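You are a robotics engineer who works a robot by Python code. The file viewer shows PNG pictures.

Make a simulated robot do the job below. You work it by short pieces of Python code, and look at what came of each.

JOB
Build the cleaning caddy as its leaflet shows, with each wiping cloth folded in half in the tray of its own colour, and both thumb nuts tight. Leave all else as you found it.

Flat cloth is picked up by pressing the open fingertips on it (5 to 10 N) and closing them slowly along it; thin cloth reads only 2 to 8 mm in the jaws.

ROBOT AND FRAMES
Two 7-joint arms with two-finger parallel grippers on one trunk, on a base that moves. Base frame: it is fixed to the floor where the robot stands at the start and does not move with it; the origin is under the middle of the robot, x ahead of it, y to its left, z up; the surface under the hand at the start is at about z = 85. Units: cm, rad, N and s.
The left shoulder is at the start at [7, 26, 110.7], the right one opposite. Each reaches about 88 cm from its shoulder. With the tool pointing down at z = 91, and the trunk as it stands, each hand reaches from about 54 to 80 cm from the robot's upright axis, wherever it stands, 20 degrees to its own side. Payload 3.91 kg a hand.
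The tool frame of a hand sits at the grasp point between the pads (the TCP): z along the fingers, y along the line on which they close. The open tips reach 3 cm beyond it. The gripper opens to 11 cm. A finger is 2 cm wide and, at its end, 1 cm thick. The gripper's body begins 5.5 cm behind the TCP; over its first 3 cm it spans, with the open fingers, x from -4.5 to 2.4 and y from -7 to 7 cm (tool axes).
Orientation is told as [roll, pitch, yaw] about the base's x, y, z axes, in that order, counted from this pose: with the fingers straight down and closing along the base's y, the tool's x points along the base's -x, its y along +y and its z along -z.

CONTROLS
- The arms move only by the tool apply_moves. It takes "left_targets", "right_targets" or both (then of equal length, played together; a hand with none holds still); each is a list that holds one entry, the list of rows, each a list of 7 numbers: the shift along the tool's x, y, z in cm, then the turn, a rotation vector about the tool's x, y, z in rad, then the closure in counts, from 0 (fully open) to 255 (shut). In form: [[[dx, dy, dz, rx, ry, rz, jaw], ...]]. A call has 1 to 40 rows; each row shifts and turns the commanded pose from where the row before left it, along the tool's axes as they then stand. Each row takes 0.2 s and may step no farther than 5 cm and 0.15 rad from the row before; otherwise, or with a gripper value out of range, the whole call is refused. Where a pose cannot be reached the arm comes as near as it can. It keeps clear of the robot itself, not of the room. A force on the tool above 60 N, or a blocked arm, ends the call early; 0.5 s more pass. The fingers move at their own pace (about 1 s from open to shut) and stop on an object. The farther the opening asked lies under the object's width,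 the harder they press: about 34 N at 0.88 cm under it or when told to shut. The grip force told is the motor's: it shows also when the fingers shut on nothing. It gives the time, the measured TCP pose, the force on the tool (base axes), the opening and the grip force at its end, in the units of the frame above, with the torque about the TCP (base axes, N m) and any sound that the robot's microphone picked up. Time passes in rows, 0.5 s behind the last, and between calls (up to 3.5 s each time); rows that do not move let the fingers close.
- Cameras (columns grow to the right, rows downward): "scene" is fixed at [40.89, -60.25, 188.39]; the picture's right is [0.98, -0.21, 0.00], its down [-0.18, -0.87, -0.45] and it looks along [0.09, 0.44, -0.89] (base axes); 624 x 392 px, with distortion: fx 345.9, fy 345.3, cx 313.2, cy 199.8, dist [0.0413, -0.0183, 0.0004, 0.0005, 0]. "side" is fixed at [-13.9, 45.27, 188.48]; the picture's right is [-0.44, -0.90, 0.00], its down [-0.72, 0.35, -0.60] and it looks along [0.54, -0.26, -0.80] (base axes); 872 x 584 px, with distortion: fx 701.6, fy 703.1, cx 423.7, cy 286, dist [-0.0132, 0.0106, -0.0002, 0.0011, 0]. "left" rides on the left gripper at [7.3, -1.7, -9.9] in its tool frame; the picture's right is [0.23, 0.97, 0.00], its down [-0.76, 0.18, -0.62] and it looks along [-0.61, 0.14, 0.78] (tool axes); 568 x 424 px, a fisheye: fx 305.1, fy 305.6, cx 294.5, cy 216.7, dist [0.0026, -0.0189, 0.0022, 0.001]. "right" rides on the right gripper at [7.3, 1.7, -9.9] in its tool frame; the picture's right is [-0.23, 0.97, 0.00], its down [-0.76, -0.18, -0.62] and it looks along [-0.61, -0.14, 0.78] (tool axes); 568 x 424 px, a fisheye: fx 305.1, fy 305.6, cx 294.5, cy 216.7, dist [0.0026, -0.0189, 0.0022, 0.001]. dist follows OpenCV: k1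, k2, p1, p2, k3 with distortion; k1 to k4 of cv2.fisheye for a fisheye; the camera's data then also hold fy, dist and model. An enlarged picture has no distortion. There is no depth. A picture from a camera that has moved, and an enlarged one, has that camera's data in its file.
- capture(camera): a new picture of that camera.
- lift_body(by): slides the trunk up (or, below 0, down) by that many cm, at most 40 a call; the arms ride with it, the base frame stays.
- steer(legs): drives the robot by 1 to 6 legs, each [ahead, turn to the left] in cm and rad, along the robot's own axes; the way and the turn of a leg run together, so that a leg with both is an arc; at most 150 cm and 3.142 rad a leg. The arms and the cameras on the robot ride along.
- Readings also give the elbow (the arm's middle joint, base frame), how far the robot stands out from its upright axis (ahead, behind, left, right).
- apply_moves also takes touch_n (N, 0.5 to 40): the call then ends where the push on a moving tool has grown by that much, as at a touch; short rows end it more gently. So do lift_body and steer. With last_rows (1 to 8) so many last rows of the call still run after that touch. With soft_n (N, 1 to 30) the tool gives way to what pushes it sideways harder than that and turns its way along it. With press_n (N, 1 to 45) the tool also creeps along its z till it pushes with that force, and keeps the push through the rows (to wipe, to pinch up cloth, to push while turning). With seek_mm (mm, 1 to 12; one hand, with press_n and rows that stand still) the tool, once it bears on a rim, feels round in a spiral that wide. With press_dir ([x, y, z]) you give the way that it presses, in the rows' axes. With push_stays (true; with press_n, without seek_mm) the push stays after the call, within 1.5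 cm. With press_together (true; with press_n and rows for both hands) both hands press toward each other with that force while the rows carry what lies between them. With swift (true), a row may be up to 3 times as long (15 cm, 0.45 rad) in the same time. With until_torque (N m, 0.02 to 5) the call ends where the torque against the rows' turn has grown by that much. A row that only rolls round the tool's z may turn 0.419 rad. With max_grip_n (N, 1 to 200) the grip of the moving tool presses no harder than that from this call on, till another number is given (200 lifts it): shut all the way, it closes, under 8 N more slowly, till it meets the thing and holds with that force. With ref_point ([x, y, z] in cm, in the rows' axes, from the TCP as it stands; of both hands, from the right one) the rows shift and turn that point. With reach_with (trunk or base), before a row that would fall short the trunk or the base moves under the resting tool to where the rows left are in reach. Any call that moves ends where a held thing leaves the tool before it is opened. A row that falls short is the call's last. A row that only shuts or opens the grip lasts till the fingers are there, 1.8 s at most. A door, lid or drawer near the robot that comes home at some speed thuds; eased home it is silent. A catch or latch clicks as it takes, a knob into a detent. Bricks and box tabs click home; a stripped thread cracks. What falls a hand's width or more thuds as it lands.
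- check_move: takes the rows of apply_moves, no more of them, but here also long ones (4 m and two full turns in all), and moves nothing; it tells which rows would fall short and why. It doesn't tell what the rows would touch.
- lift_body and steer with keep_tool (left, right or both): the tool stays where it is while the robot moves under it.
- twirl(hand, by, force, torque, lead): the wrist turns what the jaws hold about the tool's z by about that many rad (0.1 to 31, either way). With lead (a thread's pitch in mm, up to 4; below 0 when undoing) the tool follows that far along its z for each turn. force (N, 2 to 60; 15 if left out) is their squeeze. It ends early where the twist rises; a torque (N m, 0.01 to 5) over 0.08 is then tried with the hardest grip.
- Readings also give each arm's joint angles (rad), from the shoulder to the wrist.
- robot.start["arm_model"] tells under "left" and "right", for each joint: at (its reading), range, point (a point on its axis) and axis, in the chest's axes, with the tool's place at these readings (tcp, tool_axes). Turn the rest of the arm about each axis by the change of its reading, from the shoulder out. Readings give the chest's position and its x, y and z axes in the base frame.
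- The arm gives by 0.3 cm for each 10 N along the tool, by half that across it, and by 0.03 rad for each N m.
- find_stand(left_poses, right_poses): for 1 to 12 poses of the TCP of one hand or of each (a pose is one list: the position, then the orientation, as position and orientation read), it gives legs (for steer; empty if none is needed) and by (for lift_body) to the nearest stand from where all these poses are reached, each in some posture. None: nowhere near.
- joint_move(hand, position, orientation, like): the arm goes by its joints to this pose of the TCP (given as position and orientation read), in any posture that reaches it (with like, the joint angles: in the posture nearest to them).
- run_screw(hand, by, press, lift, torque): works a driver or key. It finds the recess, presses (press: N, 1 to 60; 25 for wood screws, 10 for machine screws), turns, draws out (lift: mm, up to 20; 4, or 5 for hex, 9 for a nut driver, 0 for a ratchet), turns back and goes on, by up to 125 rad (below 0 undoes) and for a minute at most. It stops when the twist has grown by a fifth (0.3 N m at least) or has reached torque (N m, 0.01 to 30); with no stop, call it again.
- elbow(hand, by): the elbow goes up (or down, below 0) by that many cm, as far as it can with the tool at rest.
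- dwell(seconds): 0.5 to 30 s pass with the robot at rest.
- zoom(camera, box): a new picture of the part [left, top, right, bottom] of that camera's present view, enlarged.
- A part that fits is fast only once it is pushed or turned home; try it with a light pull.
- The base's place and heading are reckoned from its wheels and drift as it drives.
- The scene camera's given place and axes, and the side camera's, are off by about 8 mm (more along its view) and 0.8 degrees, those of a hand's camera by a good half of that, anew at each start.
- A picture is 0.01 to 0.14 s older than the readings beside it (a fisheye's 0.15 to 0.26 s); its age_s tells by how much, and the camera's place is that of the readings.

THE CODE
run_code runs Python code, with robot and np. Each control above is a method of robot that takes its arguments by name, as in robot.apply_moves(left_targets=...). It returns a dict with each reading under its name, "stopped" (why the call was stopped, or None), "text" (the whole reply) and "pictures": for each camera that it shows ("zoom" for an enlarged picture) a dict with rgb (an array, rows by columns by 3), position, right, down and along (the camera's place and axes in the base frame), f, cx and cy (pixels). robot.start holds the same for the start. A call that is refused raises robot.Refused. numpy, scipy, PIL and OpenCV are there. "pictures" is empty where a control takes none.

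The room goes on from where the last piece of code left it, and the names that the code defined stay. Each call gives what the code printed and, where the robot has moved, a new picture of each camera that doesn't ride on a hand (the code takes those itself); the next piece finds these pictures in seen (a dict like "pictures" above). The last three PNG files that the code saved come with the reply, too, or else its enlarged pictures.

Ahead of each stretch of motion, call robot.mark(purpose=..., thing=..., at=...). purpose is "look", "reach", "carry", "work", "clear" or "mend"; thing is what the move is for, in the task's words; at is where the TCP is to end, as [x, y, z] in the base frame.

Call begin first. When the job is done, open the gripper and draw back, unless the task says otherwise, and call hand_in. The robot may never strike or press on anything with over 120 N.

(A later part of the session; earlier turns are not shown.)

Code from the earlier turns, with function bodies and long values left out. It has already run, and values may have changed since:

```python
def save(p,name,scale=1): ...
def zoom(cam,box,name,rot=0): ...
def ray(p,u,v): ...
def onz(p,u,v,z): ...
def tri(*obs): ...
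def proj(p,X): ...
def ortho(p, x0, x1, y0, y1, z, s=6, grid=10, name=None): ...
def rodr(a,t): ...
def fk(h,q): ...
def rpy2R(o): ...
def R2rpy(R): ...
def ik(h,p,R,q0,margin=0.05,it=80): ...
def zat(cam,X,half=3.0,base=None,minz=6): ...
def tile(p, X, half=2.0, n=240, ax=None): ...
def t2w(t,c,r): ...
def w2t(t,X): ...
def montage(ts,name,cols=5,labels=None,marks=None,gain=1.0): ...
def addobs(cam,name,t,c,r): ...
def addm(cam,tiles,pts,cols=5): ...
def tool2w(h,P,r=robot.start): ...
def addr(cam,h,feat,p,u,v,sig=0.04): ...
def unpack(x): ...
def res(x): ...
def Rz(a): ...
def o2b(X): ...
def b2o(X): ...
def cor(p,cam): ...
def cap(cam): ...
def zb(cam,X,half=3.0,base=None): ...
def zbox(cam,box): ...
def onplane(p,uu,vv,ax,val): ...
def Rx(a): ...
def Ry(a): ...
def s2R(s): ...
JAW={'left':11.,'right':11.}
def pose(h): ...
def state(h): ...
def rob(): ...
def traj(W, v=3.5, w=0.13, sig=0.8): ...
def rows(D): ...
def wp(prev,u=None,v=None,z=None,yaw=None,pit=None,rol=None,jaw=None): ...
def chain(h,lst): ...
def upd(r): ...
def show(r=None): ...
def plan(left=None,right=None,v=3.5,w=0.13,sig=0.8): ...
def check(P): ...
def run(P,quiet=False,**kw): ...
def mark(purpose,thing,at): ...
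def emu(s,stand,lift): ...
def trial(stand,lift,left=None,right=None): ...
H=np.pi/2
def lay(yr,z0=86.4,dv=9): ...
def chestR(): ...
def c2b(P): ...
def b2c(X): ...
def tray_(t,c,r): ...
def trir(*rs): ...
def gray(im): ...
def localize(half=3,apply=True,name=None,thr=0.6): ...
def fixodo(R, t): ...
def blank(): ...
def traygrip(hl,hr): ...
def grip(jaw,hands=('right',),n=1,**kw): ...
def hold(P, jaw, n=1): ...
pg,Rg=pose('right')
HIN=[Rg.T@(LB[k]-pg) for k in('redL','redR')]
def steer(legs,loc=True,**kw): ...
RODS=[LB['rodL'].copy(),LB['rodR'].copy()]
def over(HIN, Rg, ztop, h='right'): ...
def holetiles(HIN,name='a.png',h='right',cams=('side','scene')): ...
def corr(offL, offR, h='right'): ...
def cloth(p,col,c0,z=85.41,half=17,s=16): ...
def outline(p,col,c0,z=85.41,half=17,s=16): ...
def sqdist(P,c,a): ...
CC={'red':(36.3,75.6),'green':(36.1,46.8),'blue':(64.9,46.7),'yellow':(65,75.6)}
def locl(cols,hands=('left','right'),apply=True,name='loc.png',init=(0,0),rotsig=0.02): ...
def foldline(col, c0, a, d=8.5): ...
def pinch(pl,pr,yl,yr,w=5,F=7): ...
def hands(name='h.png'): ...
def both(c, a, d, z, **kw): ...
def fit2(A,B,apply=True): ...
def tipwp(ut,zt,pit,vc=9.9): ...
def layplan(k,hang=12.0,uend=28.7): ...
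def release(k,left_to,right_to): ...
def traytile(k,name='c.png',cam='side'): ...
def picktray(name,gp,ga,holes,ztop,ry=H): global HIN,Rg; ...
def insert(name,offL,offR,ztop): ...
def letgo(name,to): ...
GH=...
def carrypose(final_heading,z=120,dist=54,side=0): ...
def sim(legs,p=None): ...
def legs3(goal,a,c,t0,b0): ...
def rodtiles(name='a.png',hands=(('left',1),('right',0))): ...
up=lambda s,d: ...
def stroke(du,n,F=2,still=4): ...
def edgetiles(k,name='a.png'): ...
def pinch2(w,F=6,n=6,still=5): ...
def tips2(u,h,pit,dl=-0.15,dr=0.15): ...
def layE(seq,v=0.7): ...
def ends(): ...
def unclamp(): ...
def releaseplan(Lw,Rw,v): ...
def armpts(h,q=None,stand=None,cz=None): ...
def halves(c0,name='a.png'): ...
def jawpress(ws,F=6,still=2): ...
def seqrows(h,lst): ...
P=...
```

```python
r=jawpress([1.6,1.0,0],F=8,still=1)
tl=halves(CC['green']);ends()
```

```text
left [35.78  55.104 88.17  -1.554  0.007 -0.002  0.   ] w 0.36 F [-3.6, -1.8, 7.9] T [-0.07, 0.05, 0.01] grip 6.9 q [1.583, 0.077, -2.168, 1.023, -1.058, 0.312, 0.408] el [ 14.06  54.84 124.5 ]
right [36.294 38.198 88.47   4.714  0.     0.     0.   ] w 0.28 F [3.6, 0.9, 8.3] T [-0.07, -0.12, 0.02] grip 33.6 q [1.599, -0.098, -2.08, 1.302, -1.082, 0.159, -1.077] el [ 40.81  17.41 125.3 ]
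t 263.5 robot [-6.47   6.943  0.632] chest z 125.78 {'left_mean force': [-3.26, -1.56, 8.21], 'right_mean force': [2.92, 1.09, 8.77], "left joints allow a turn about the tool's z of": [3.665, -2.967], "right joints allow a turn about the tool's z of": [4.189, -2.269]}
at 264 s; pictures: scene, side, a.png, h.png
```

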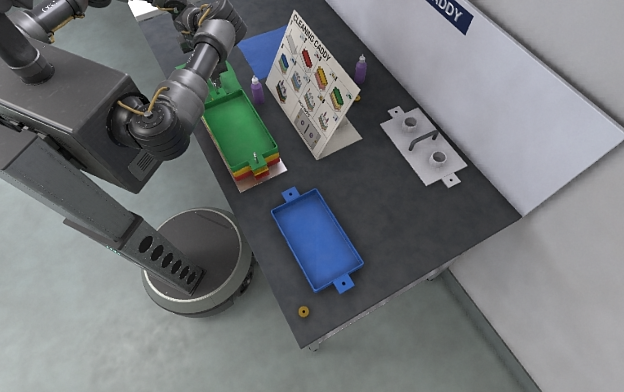

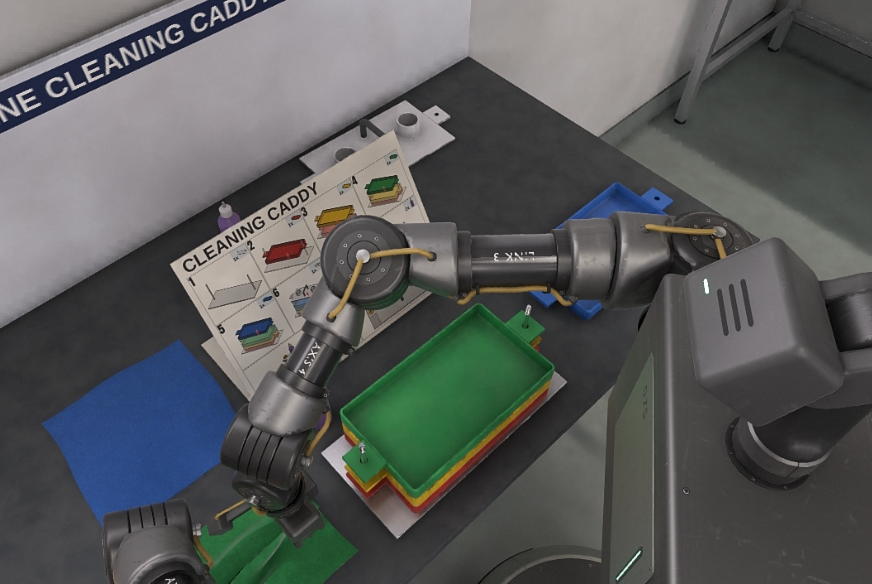

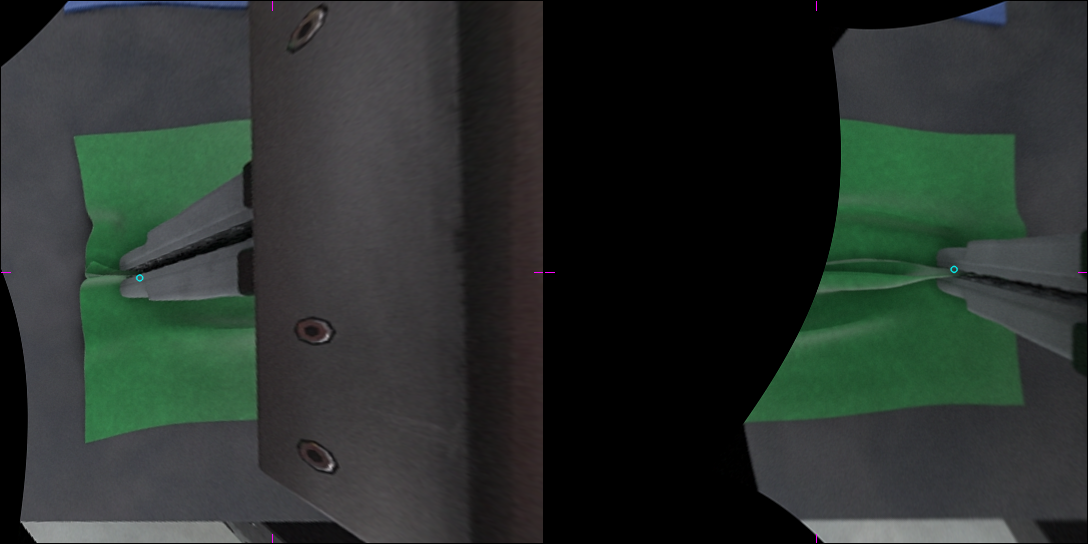

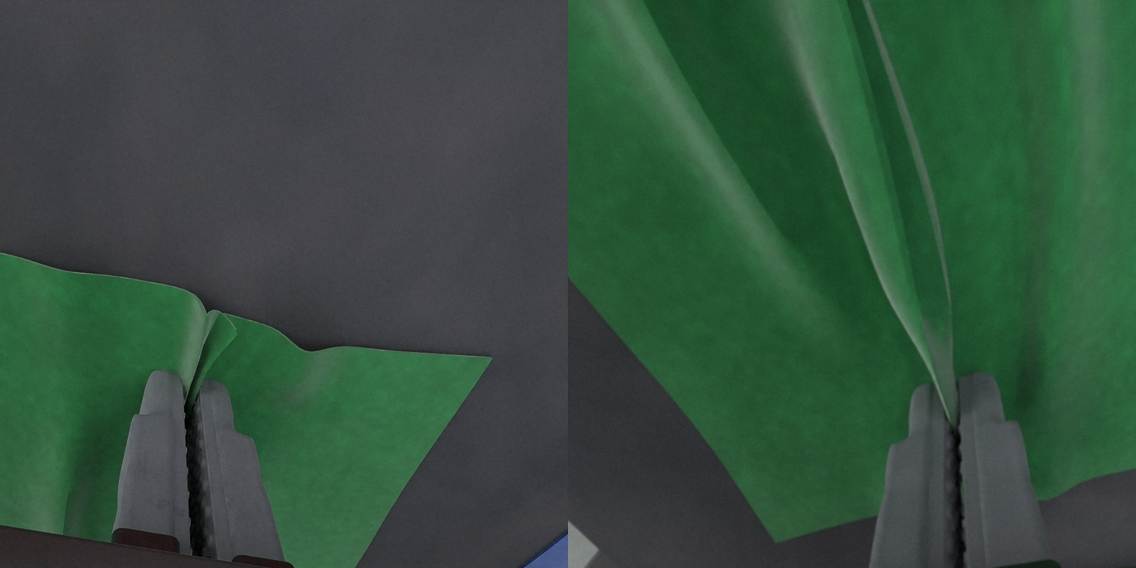

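```python
sl,sr=state('left'),state('right');DH=np.linalg.norm(sl[:2]-sr[:2])/2;print(DH)
a,b=carrypose(0.12,z=119,dist=52,side=2)
P=plan(left=[dict(z=92),dict(z=110),a],right=[dict(z=92),dict(z=110),b],v=[1.2,2.2,2.8]);P={h:np.vstack([D[:1],D[:1],D]) for h,D in P.items()};r=check(P);print(a,b)
if 'every row' in r['text']:
    mark('work','green wiping cloth',P['right'][-1]);run(P)
hands();save(zb('side',[37,40,110],14),'b.png')
```

```text
8.457288276983359
21 rows: every row is in reach
{'u': np.float64(30.14981832802277), 'v': np.float64(46.65930791251361), 'z': 119, 'yaw': np.float64(-1.0585158777636006), 'pit': 0, 'rol': 0} {'u': np.float64(38.44077246758124), 'v': np.float64(31.916072872138688), 'z': 119, 'yaw': np.float64(5.224669429415986), 'pit': 0, 'rol': 0}
left [ 30.21   46.873 118.51   -1.063  -0.005  -0.002   0.   ] w 0.31 F [0.1, -0.2, 0.0] T [-0.02, -0.05, -0.01] grip 6.9 q [2.253, 0.169, -2.054, 1.606, -1.19, 0.656, 1.276] el [  5.94  52.87 148.5 ]
right [ 38.435  31.936 118.67    5.227   0.004   0.      0.   ] w 0.22 F [-0.3, 0.7, -0.3] T [-0.04, 0.02, -0.03] grip 33.8 q [2.264, 0.103, -2.009, 1.634, -1.168, 0.667, -1.51] el [ 39.39   7.03 149.  ]
t 268.2 robot [-6.47   6.943  0.632] chest z 125.78 {"left joints allow a turn about the tool's z of": [4.538, -1.745], "right joints allow a turn about the tool's z of": [4.538, -1.745]}
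at 269 s; pictures: scene, side, h.png, b.png
```

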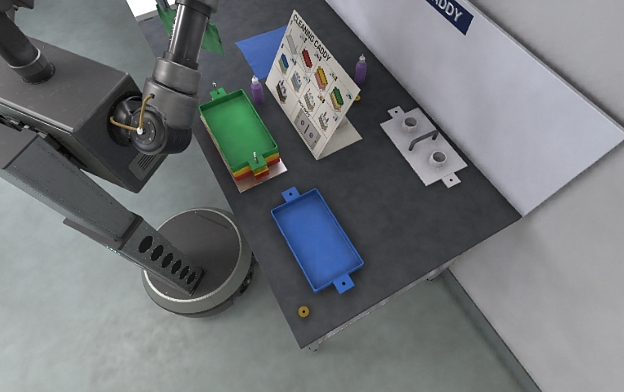

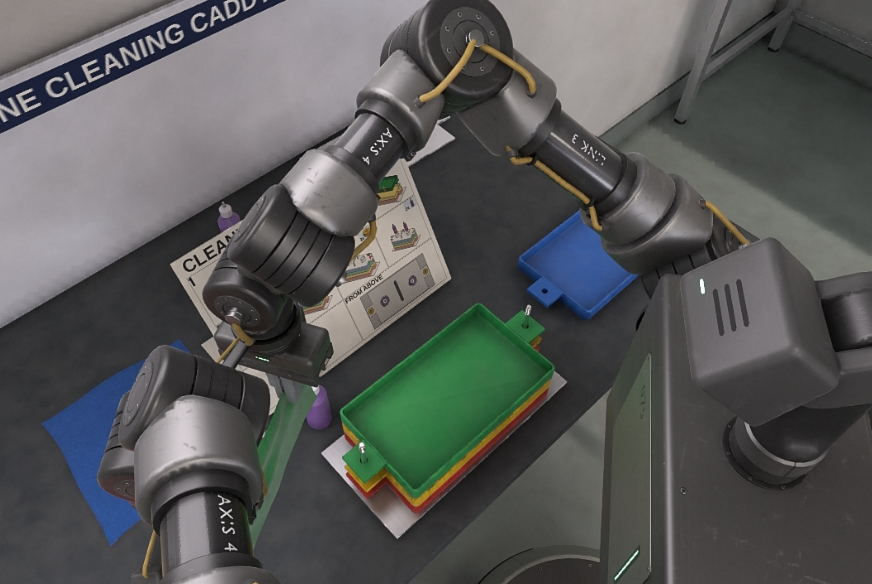

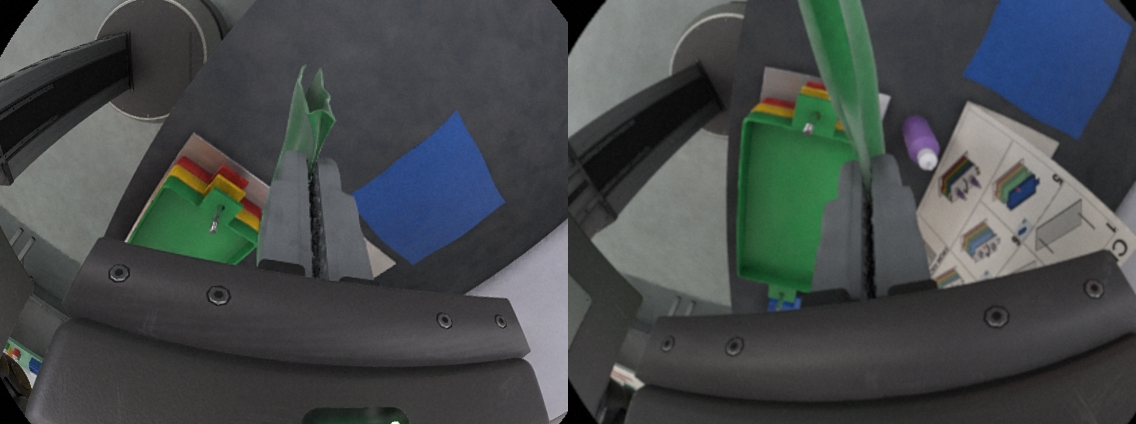

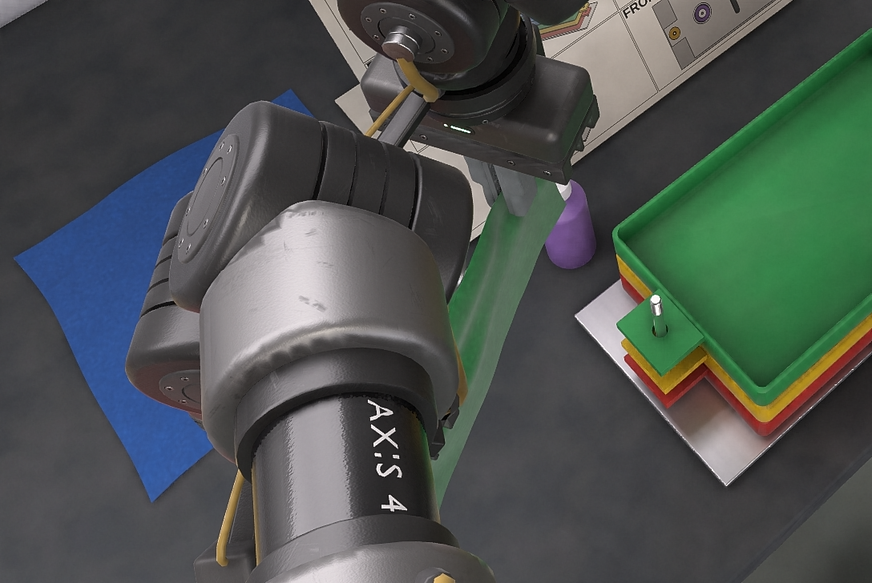

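```python
mark('carry','green wiping cloth',[27.5,1.4,96])
r=steer([[-6,-0.51]],loc=False);localize(name='loc.png',apply=False)
tl=rodtiles(hands=(('left',1),('right',1)));save(zb('scene',[39,5,110],9),'b.png',1.5);ends()
```

```text
left [ 39.557  21.103 118.58   -1.583  -0.004  -0.003   0.   ] w 0.31 F [0.2, -0.7, 0.0] T [0.03, 0.01, 0.01] grip 6.0 q [2.253, 0.169, -2.053, 1.609, -1.192, 0.656, 1.276] el [ 21.53  38.49 148.5 ]
right [ 39.366   4.07  118.64    4.708   0.004   0.002   0.   ] w 0.22 F [0.1, 0.3, -0.4] T [0.01, 0.04, 0.03] grip 34.0 q [2.262, 0.103, -2.009, 1.634, -1.168, 0.667, -1.511] el [ 27.82 -17.9  149.  ]
t 270.9 robot [-12.017   4.577   0.112] chest z 125.79 {}
['side0 0.76', 'side2 0.78', 'scene0 0.76', 'scene2 0.81']
n 4 shift [-0.02  0.57] turn 0.0027 resid 0.08321795491242767
at 271 s; pictures: scene, side, a.png, b.png, h.png
```

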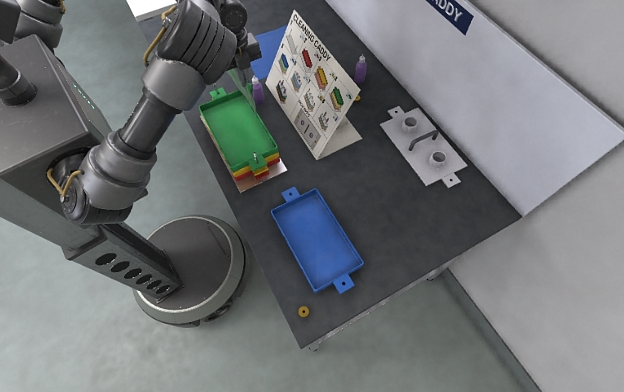

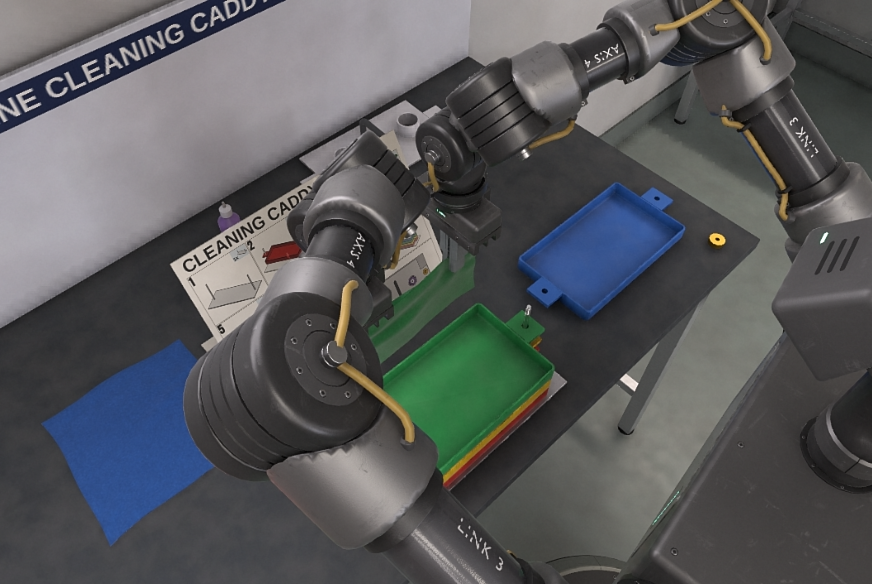

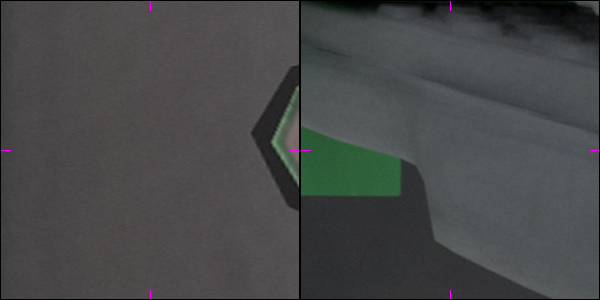

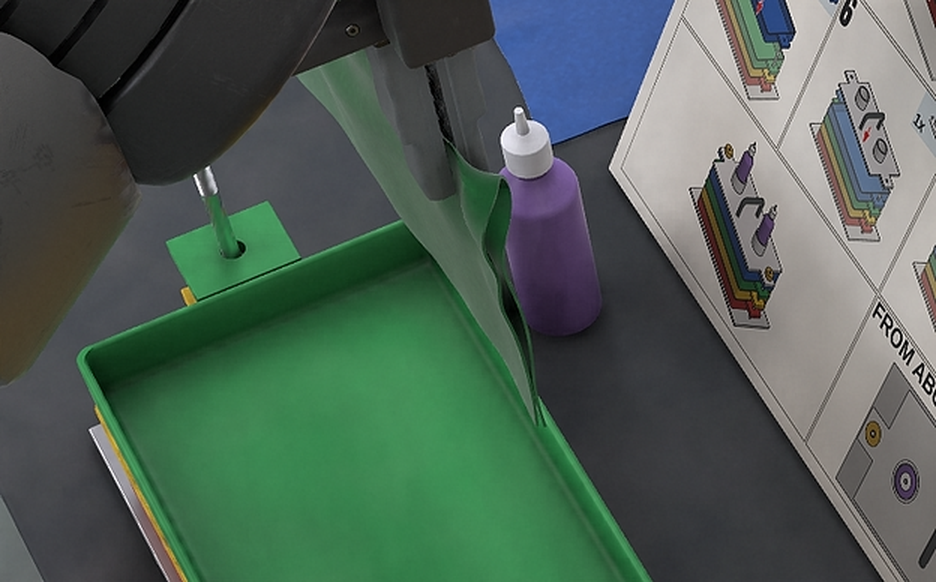

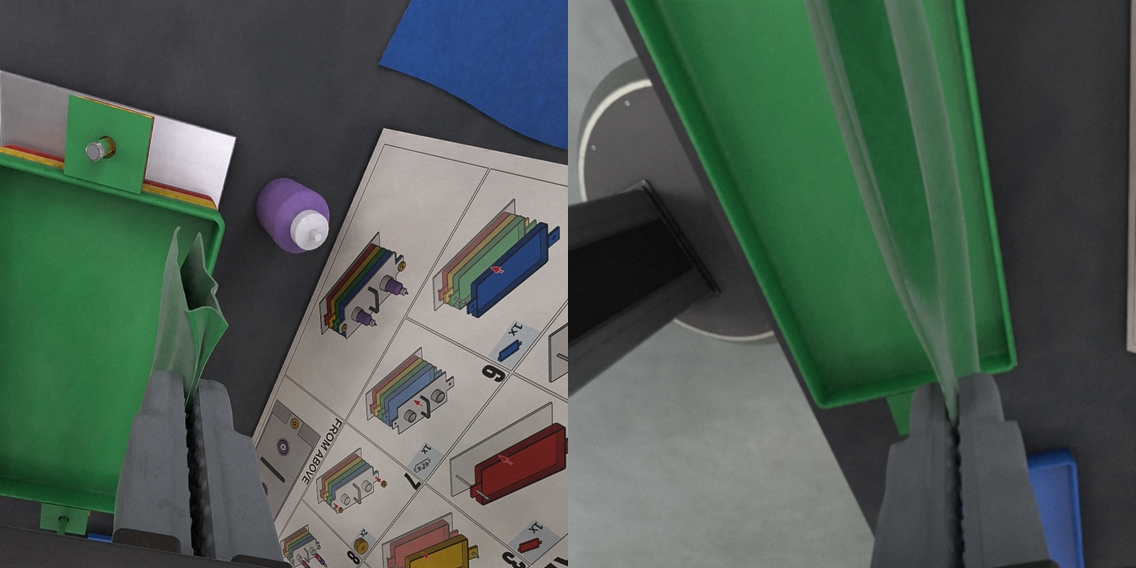

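```python
zs=zb('scene',[39,5,110],9);print(onplane(zs,540/1.5,426/1.5,1,0.9),onplane(zs,540/1.5,426/1.5,0,39.6))
t=tile(zb('left',RODS[0],4),RODS[0],half=3,n=300);montage([t],'a.png',cols=1)
```

```text
[ 39.39   0.9  106.33] [ 39.6    1.71 105.39]
at 271 s; pictures: a.png
```

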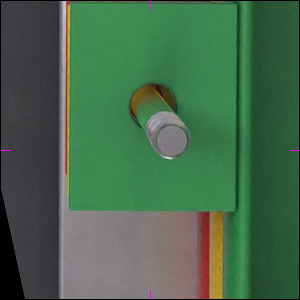

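```python
fixodo(np.eye(3),np.array([-0.08,0.55,0]))
def layplan2(k,hang,uend,lean=-0.55):
    dz=3.0*k;f=hang/12
    seq=[(44.0,107+dz/2,0),(44.3,86.6+hang+dz,0),(42.2-5.2*f,89.1+6.9*f+dz,0.45*lean),(42.2-9.2*f,89.1+3.9*f+dz,0.8*lean),(uend+2.0,89.4+dz,lean),(uend,87.6+dz,lean)]
    W=[tipwp(*s) for s in seq];return plan(left=[w[0] for w in W],right=[w[1] for w in W],v=[2.8,2.2,1.5,1.2,1.0,0.8],sig=0.7)
P=layplan2(2,9.6,30.3);r=check(P)
if 'every row' in r['text']:
    mark('work','green wiping cloth',P['right'][-1]);run(P)
ends();traytile(2,'c.png','scene');
```

```text
25 rows: every row is in reach
left [28.763 18.46  96.17  -1.571 -0.548 -0.003  0.   ] w 0.31 F [0.3, 0.2, -0.2] T [-0.02, 0.02, -0.01] grip 6.1 q [1.876, -0.113, -2.239, 2.351, -1.213, -0.66, 2.321] el [ 28.5   29.45 135.2 ]
right [28.806  1.529 96.15   4.712 -0.555  0.     0.   ] w 0.22 F [0.2, 1.2, -0.1] T [-0.15, 0.06, -0.07] grip 33.9 q [1.909, -0.281, -2.26, 2.361, -1.286, -0.532, -0.408] el [ 30.44  -3.08 135.8 ]
t 276.5 robot [-12.087   5.124   0.112] chest z 125.81 {"left joints allow a turn about the tool's z of": [5.236, -0.698], "right joints allow a turn about the tool's z of": [3.316, -2.443]}
at 277 s; pictures: scene, side, h.png, c.png
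```

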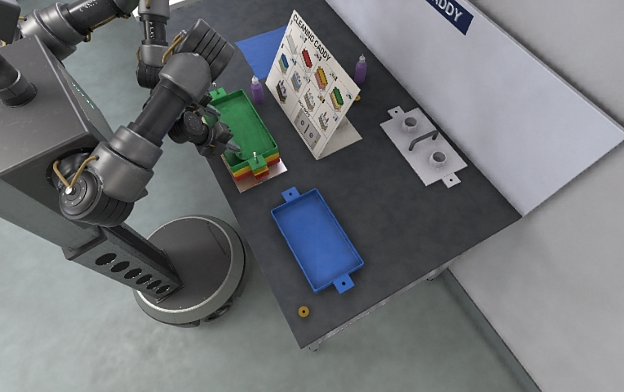

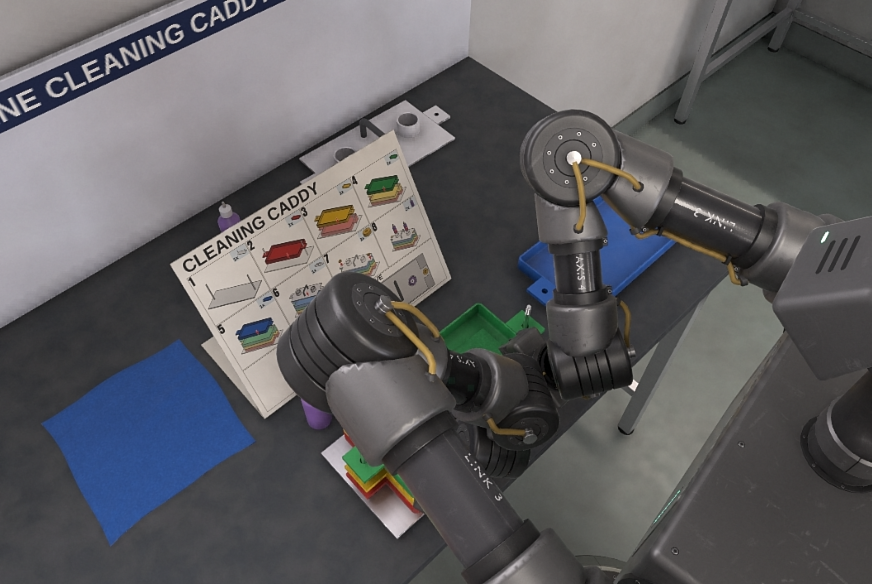

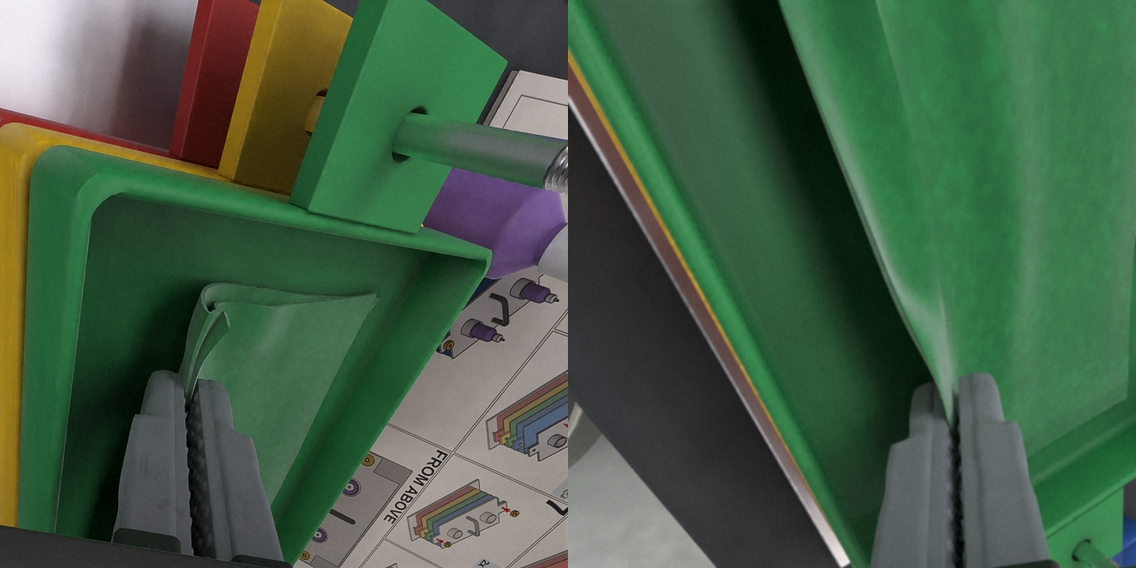

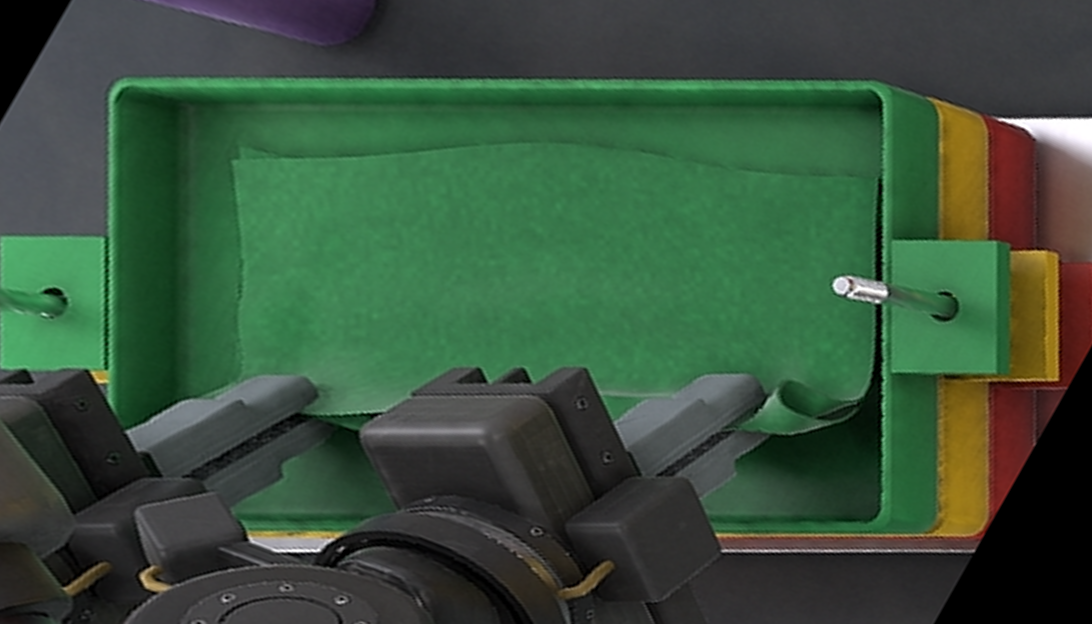

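```python
def release2(Lw,Rw,v):
    sl,sr=state('left'),state('right');up=lambda s: dict(u=s[0]-2.5,z=s[2]+2.4,jaw=1.6)
    P=plan(left=[up(sl),dict(u=sl[0]-3,z=108,pit=-0.2,jaw=3)]+Lw,right=[up(sr),dict(u=sr[0]-3,z=108,pit=-0.2,jaw=3)]+Rw,v=[0.9,3]+v,sig=0.6);out={}
    for h,D in P.items():
        D[:,6]=np.maximum(D[:,6],1.6);s=D[0].copy();out[h]=np.vstack([wp(s,jaw=0),s,D[1:]])
    return out
gp,ga=traygrip(GH['blueL'],GH['blueR']);print(gp,ga)
P=release2([dict(u=24,v=36,z=113,pit=0,jaw=5),dict(u=21,v=52,z=114,yaw=-H,rol=0)],[dict(u=28,v=-16,z=108,pit=0,rol=0),dict(u=gp[0],v=gp[1]+2,z=102,yaw=3*H+ga)],[4,4])
r=check(P)
if 'every row' in r['text']:
    mark('clear','green wiping cloth',P['right'][-1]);run(P)
traytile(2,'c.png','side');traytile(2,'b.png','scene');
```

```text
[ 30.89 -35.7 ] -0.0009316876137584135
20 rows: every row is in reach
left [ 20.764  51.977 113.97   -1.571  -0.007  -0.002   5.   ] w 4.9 F [0.1, 0.2, 0.1] T [-0.02, 0.01, -0.01] grip 0.0 q [2.534, 1.094, -2.271, 2.236, -1.475, 0.422, 0.899] el [  0.75  65.74 140.7 ]
right [ 30.871 -33.741 102.02    4.712   0.003   0.004   3.   ] w 2.83 F [0.0, 0.1, -0.1] T [-0.02, 0.0, 0.0] grip 0.0 q [2.199, 1.166, -2.3, 2.215, -1.318, 0.108, -2.054] el [ 16.47 -51.65 134.2 ]
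t 281.2 robot [-12.087   5.124   0.112] chest z 125.83 {"left joints allow a turn about the tool's z of": [3.84, -2.094], "right joints allow a turn about the tool's z of": [5.061, -0.873]}
at 281 s; pictures: scene, side, c.png, b.png
```

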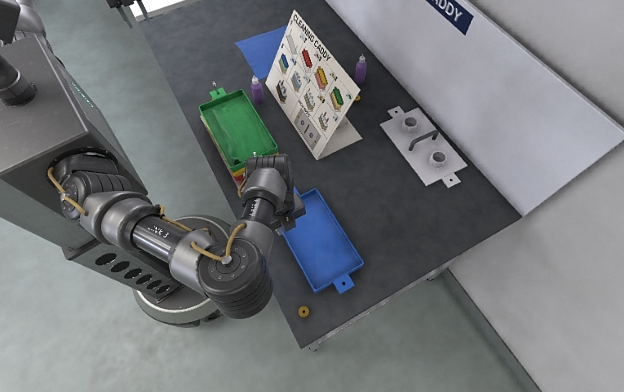

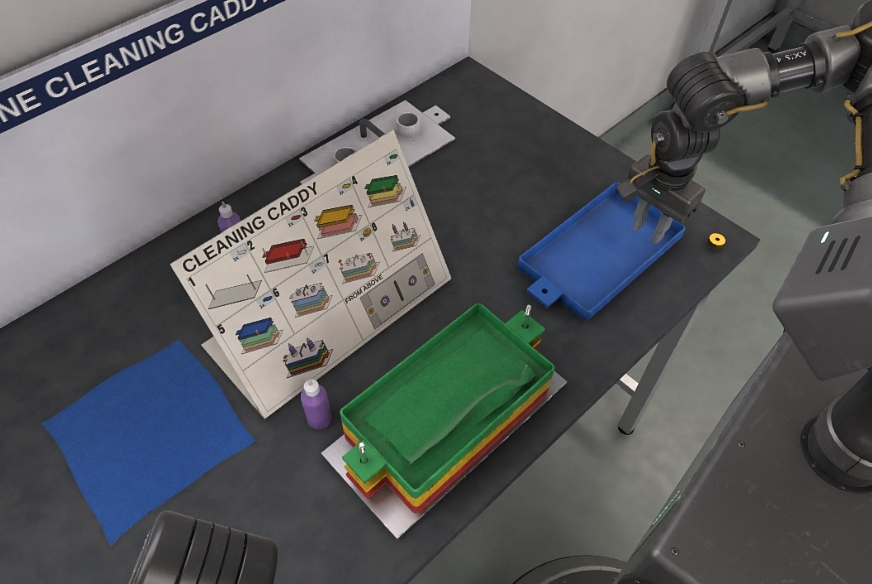

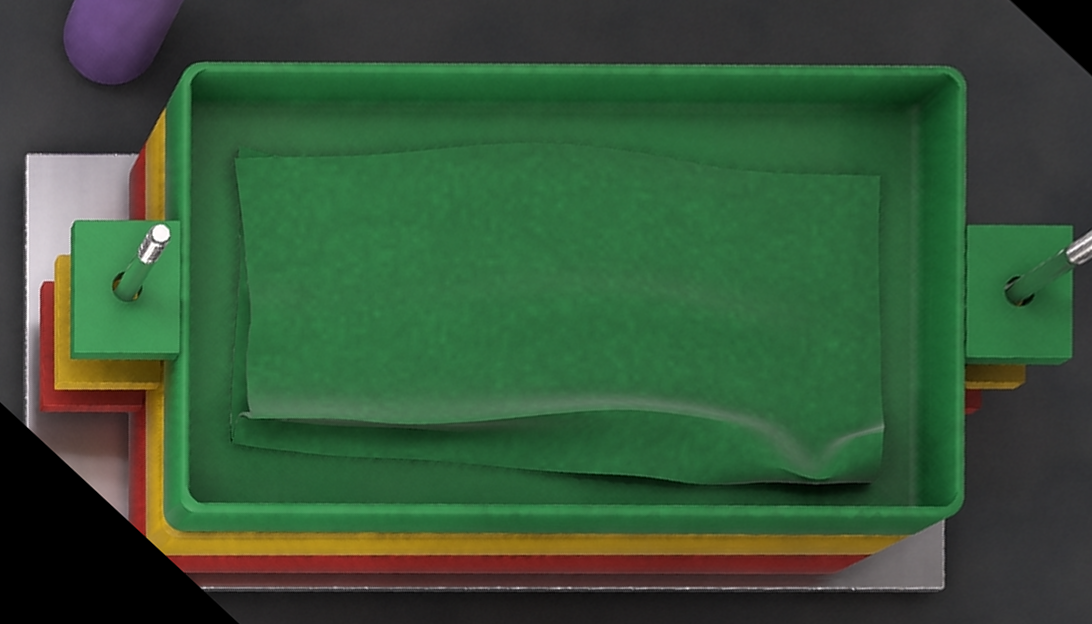

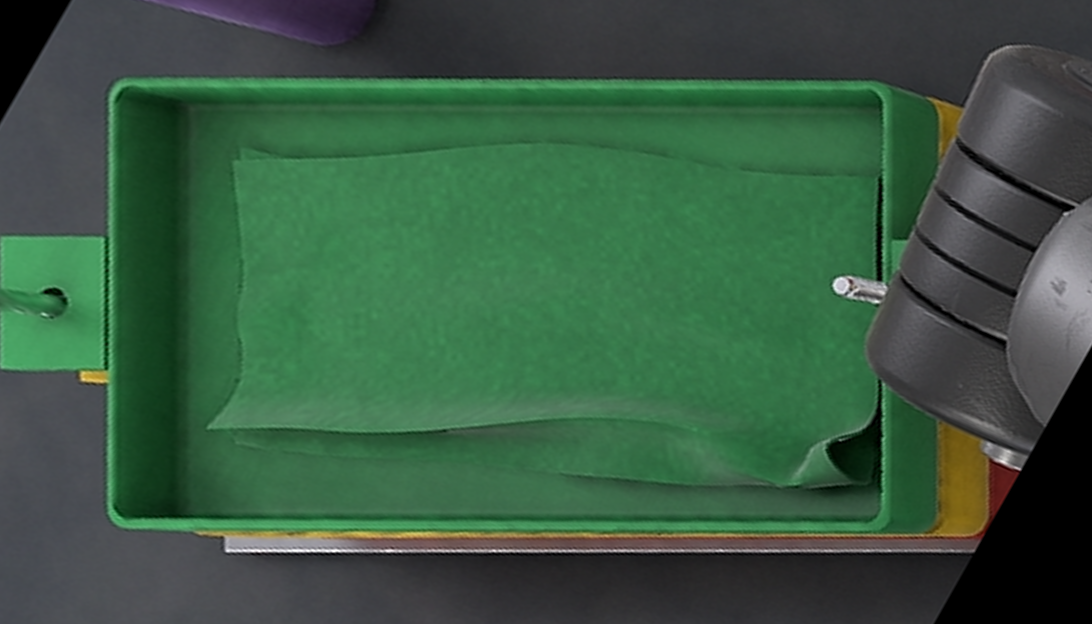

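```python
mark('reach','blue tray',[*gp,89])
run(plan(right=[dict(u=gp[0],v=gp[1],z=96,yaw=3*H+ga,pit=0,rol=0),dict(z=92.8)],v=2.5))
X=np.r_[gp,88.24];tl=[tile(zb('right',X,5),X,half=4,n=400)]+[tile(zb(c,[*gp,89.8],5),[*gp,state('right')[2]-3],half=4,n=400) for c in('side','scene')];montage(tl,'a.png',cols=3)
```

```text
left [ 20.789  51.958 113.98   -1.571  -0.007   0.      5.   ] w 4.9 F [-0.1, 0.5, -0.2] T [-0.06, -0.02, 0.0] grip 0.0 q [2.559, 1.084, -2.3, 2.234, -1.459, 0.428, 0.901] el [  0.69  65.55 141.  ]
right [ 30.93  -35.771  92.83    4.712  -0.002  -0.005   3.   ] w 2.83 F [0.0, 0.1, 0.1] T [-0.02, 0.01, 0.0] grip 0.0 q [1.843, 1.218, -2.189, 2.096, -1.211, -0.101, -2.196] el [ 16.98 -52.34 128.  ]
t 283.0 robot [-12.087   5.124   0.112] chest z 125.61 {"right joints allow a turn about the tool's z of": [5.061, -0.698]}
at 283 s; pictures: scene, side, a.png
```

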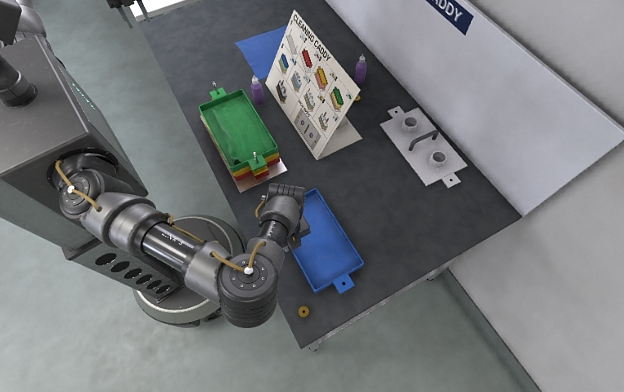

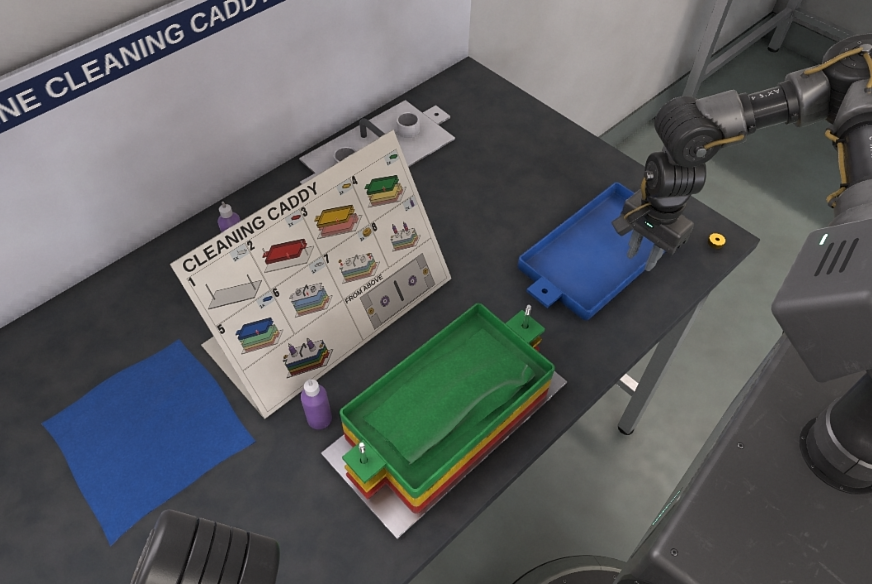

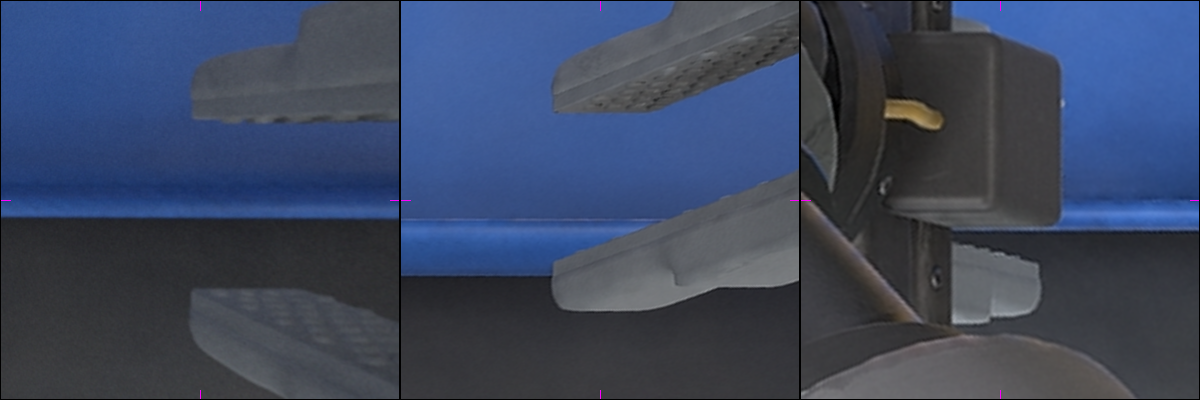

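```python
show()
print(gp,ga,GH['blueL'],GH['blueR'])
```

```text
left [ 20.789  51.958 113.98   -1.571  -0.007   0.      5.   ] w 4.9 F [-0.1, 0.5, -0.2] T [-0.06, -0.02, 0.0] grip 0.0 q [2.559, 1.084, -2.3, 2.234, -1.459, 0.428, 0.901] el [  0.69  65.55 141.  ]
right [ 30.93  -35.771  92.83    4.712  -0.002  -0.005   3.   ] w 2.83 F [0.0, 0.1, 0.1] T [-0.02, 0.01, 0.0] grip 0.0 q [1.843, 1.218, -2.189, 2.096, -1.211, -0.101, -2.196] el [ 16.98 -52.34 128.  ]
t 283.0 robot [-12.087   5.124   0.112] chest z 125.61 {}
[ 30.89 -35.7 ] -0.0009316876137584135 [ 39.14 -18.96  88.24] [ 39.11 -52.46  88.24]
at 283 s; pictures: none, as the robot has not moved
```

```python
off=np.array([-0.2,0,0])
ok=picktray('blue tray',gp+off[:2],ga,[GH['blueL']+off,GH['blueR']+off],88.24,ry=3*H)
print(ok)
if ok:
    tg=over(HIN,Rg,101.9);print(tg)
    P=plan(right=[dict(z=92),dict(v=-34,z=107),{**tg,'z':107},tg],v=[1.5,3,3.5,1.5])
    r=check(P)
    print(P['right'][::3].round(2))
```

```text
left [ 20.795  51.945 113.98   -1.571  -0.007   0.002   5.   ] w 4.9 F [-0.3, 0.7, -0.1] T [-0.08, -0.04, 0.0] grip 0.0 q [2.548, 1.087, -2.293, 2.236, -1.461, 0.422, 0.902] el [  0.81  65.61 141.  ]
right [ 30.727 -35.652  89.04    4.712   0.004  -0.002   0.   ] w 0.36 F [-0.5, -0.3, -0.2] T [0.0, -0.09, -0.02] grip 34.2 q [1.672, 1.204, -2.128, 2.039, -1.141, -0.168, -2.239] el [ 17.7  -52.05 125.8 ]
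t 285.1 robot [-12.087   5.124   0.112] chest z 125.82 {"right joints allow a turn about the tool's z of": [5.236, -0.698]}
[array([16.69,  8.22,  0.73]), array([-16.81,   8.18,   0.8 ])]
True
{'u': np.float64(25.773284510784606), 'v': np.float64(9.953927867173304), 'z': np.float64(102.69913772164729), 'yaw': np.float64(4.7133894377926), 'pit': np.float64(0.003997989068975971), 'rol': np.float64(-0.0020040168334114483)}
25 rows: every row is in reach
[[ 30.73 -35.65  89.04   4.71   0.    -0.     0.  ]
 [ 30.73 -35.57  92.08   4.71   0.    -0.     0.  ]
 [ 30.73 -34.73 100.37   4.71   0.    -0.     0.  ]
 [ 30.4  -31.11 106.79   4.71   0.    -0.     0.  ]
 [ 29.26 -20.95 107.     4.71   0.    -0.     0.  ]
 [ 28.08 -10.56 107.     4.71   0.    -0.     0.  ]
 [ 26.91  -0.16 107.     4.71   0.    -0.     0.  ]
 [ 25.88   8.98 106.46   4.71   0.    -0.     0.  ]
 [ 25.77   9.95 103.04   4.71   0.    -0.     0.  ]]
at 285 s; pictures: scene, side
```

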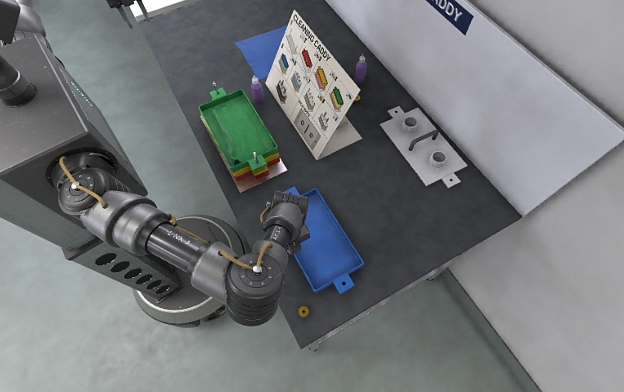

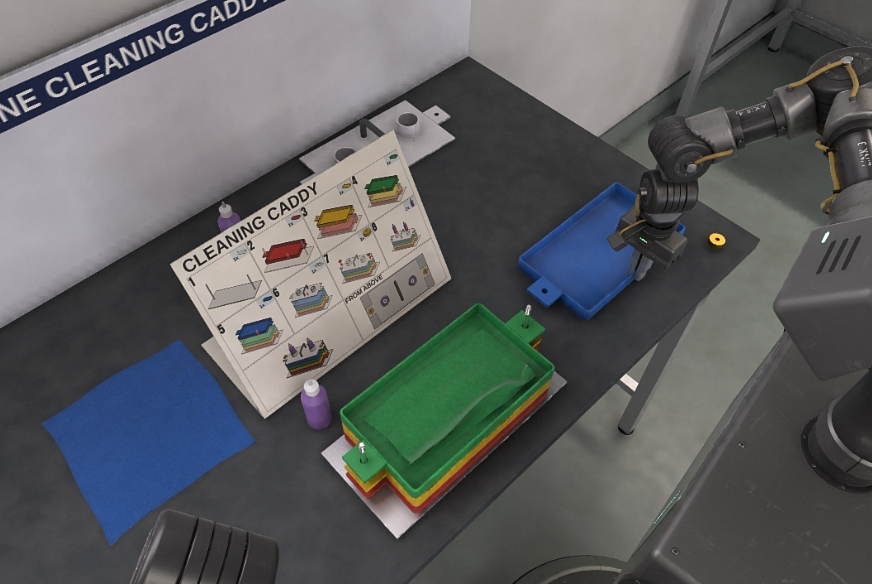

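```python
mark('carry','blue tray',[tg['u'],tg['v'],tg['z']])
r=run(P)
ts=holetiles(HIN)
```

```text
left [ 20.824  51.967 113.95   -1.571  -0.007   0.002   5.   ] w 4.9 F [-0.1, 0.6, 0.0] T [-0.07, -0.02, 0.0] grip 0.1 q [2.548, 1.087, -2.293, 2.236, -1.461, 0.422, 0.902] el [  0.72  65.64 141.  ]
right [ 25.847   9.945 102.81    4.71    0.007   0.002   0.   ] w 0.36 F [-0.2, 0.1, -3.1] T [-0.09, 0.22, 0.0] grip 34.4 q [1.977, -0.056, -1.916, 2.032, -1.061, 0.213, -0.956] el [ 31.92 -10.73 139.7 ]
t 290.6 robot [-12.087   5.124   0.112] chest z 125.81 {"right joints allow a turn about the tool's z of": [4.014, -2.094]}
holes by arm [array([ 34.09,  26.63, 102.05]), array([ 33.99,  -6.88, 101.92])] off rods [array([ 0.12, -0.03,  1.56]), array([ 0.02, -0.03,  1.42])]
at 291 s; pictures: scene, side, a.png
```

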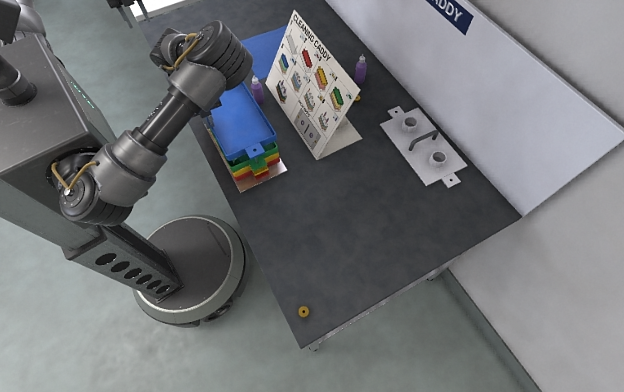

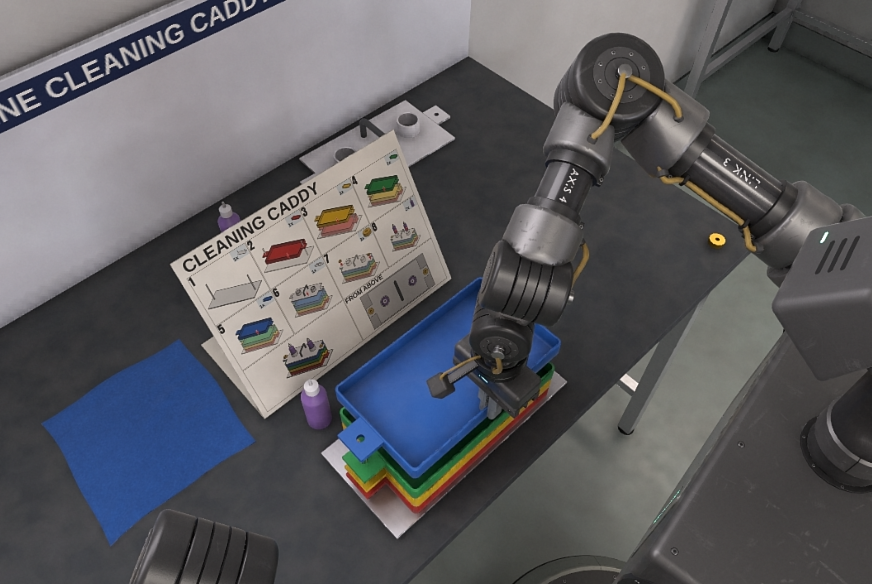

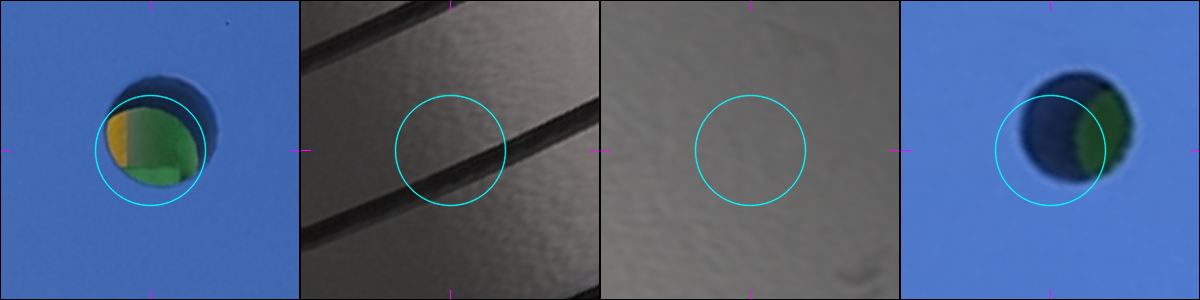

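```python
ok=insert('blue tray',(0.25,-0.16),(0.25,-0.16),98.14);print(ok)
```

```text
left [ 20.836  51.974 113.95   -1.571  -0.007   0.002   5.   ] w 4.9 F [-0.1, 0.5, 0.1] T [-0.06, -0.02, 0.0] grip 0.1 q [2.548, 1.087, -2.293, 2.236, -1.461, 0.422, 0.902] el [  0.72  65.64 141.  ]
right [ 25.537  10.089 101.1     4.71    0.007   0.      0.   ] w 0.36 F [0.0, 0.0, -2.9] T [-0.09, 0.23, 0.0] grip 34.0 q [1.943, -0.072, -1.936, 2.028, -1.058, 0.173, -0.953] el [ 32.33 -10.13 138.4 ]
t 292.1 robot [-12.087   5.124   0.112] chest z 125.81 {"right joints allow a turn about the tool's z of": [4.014, -2.094]}
STOPPED: stopped in row 5 (right hand): the force on the tool changed by as much as was asked; the commanded pose now lies on the row's line, as far along as the tool got
left [ 20.817  51.98  113.95   -1.571  -0.007   0.      5.   ] w 4.9 F [-0.1, 0.3, 0.0] T [-0.03, -0.03, 0.0] grip 0.0 q [2.548, 1.087, -2.293, 2.236, -1.461, 0.422, 0.902] el [  0.81  65.61 141.  ]
right [25.625 10.134 98.97   4.708 -0.002 -0.002  0.   ] w 0.36 F [0.1, 0.0, -1.8] T [-0.03, 0.01, 0.01] grip 34.3 q [1.899, -0.089, -1.969, 2.012, -1.054, 0.122, -0.958] el [ 32.65  -9.49 136.7 ]
t 294.1 robot [-12.087   5.124   0.112] chest z 125.81 {"right joints allow a turn about the tool's z of": [4.014, -2.094], 'stopped in row 5 (right hand)': "the force on the tool changed by as much as was asked; the commanded pose now lies on the row's line, as far along as the tool got"}
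expected z 98.96396106140021
True
at 294 s; pictures: scene, side
```

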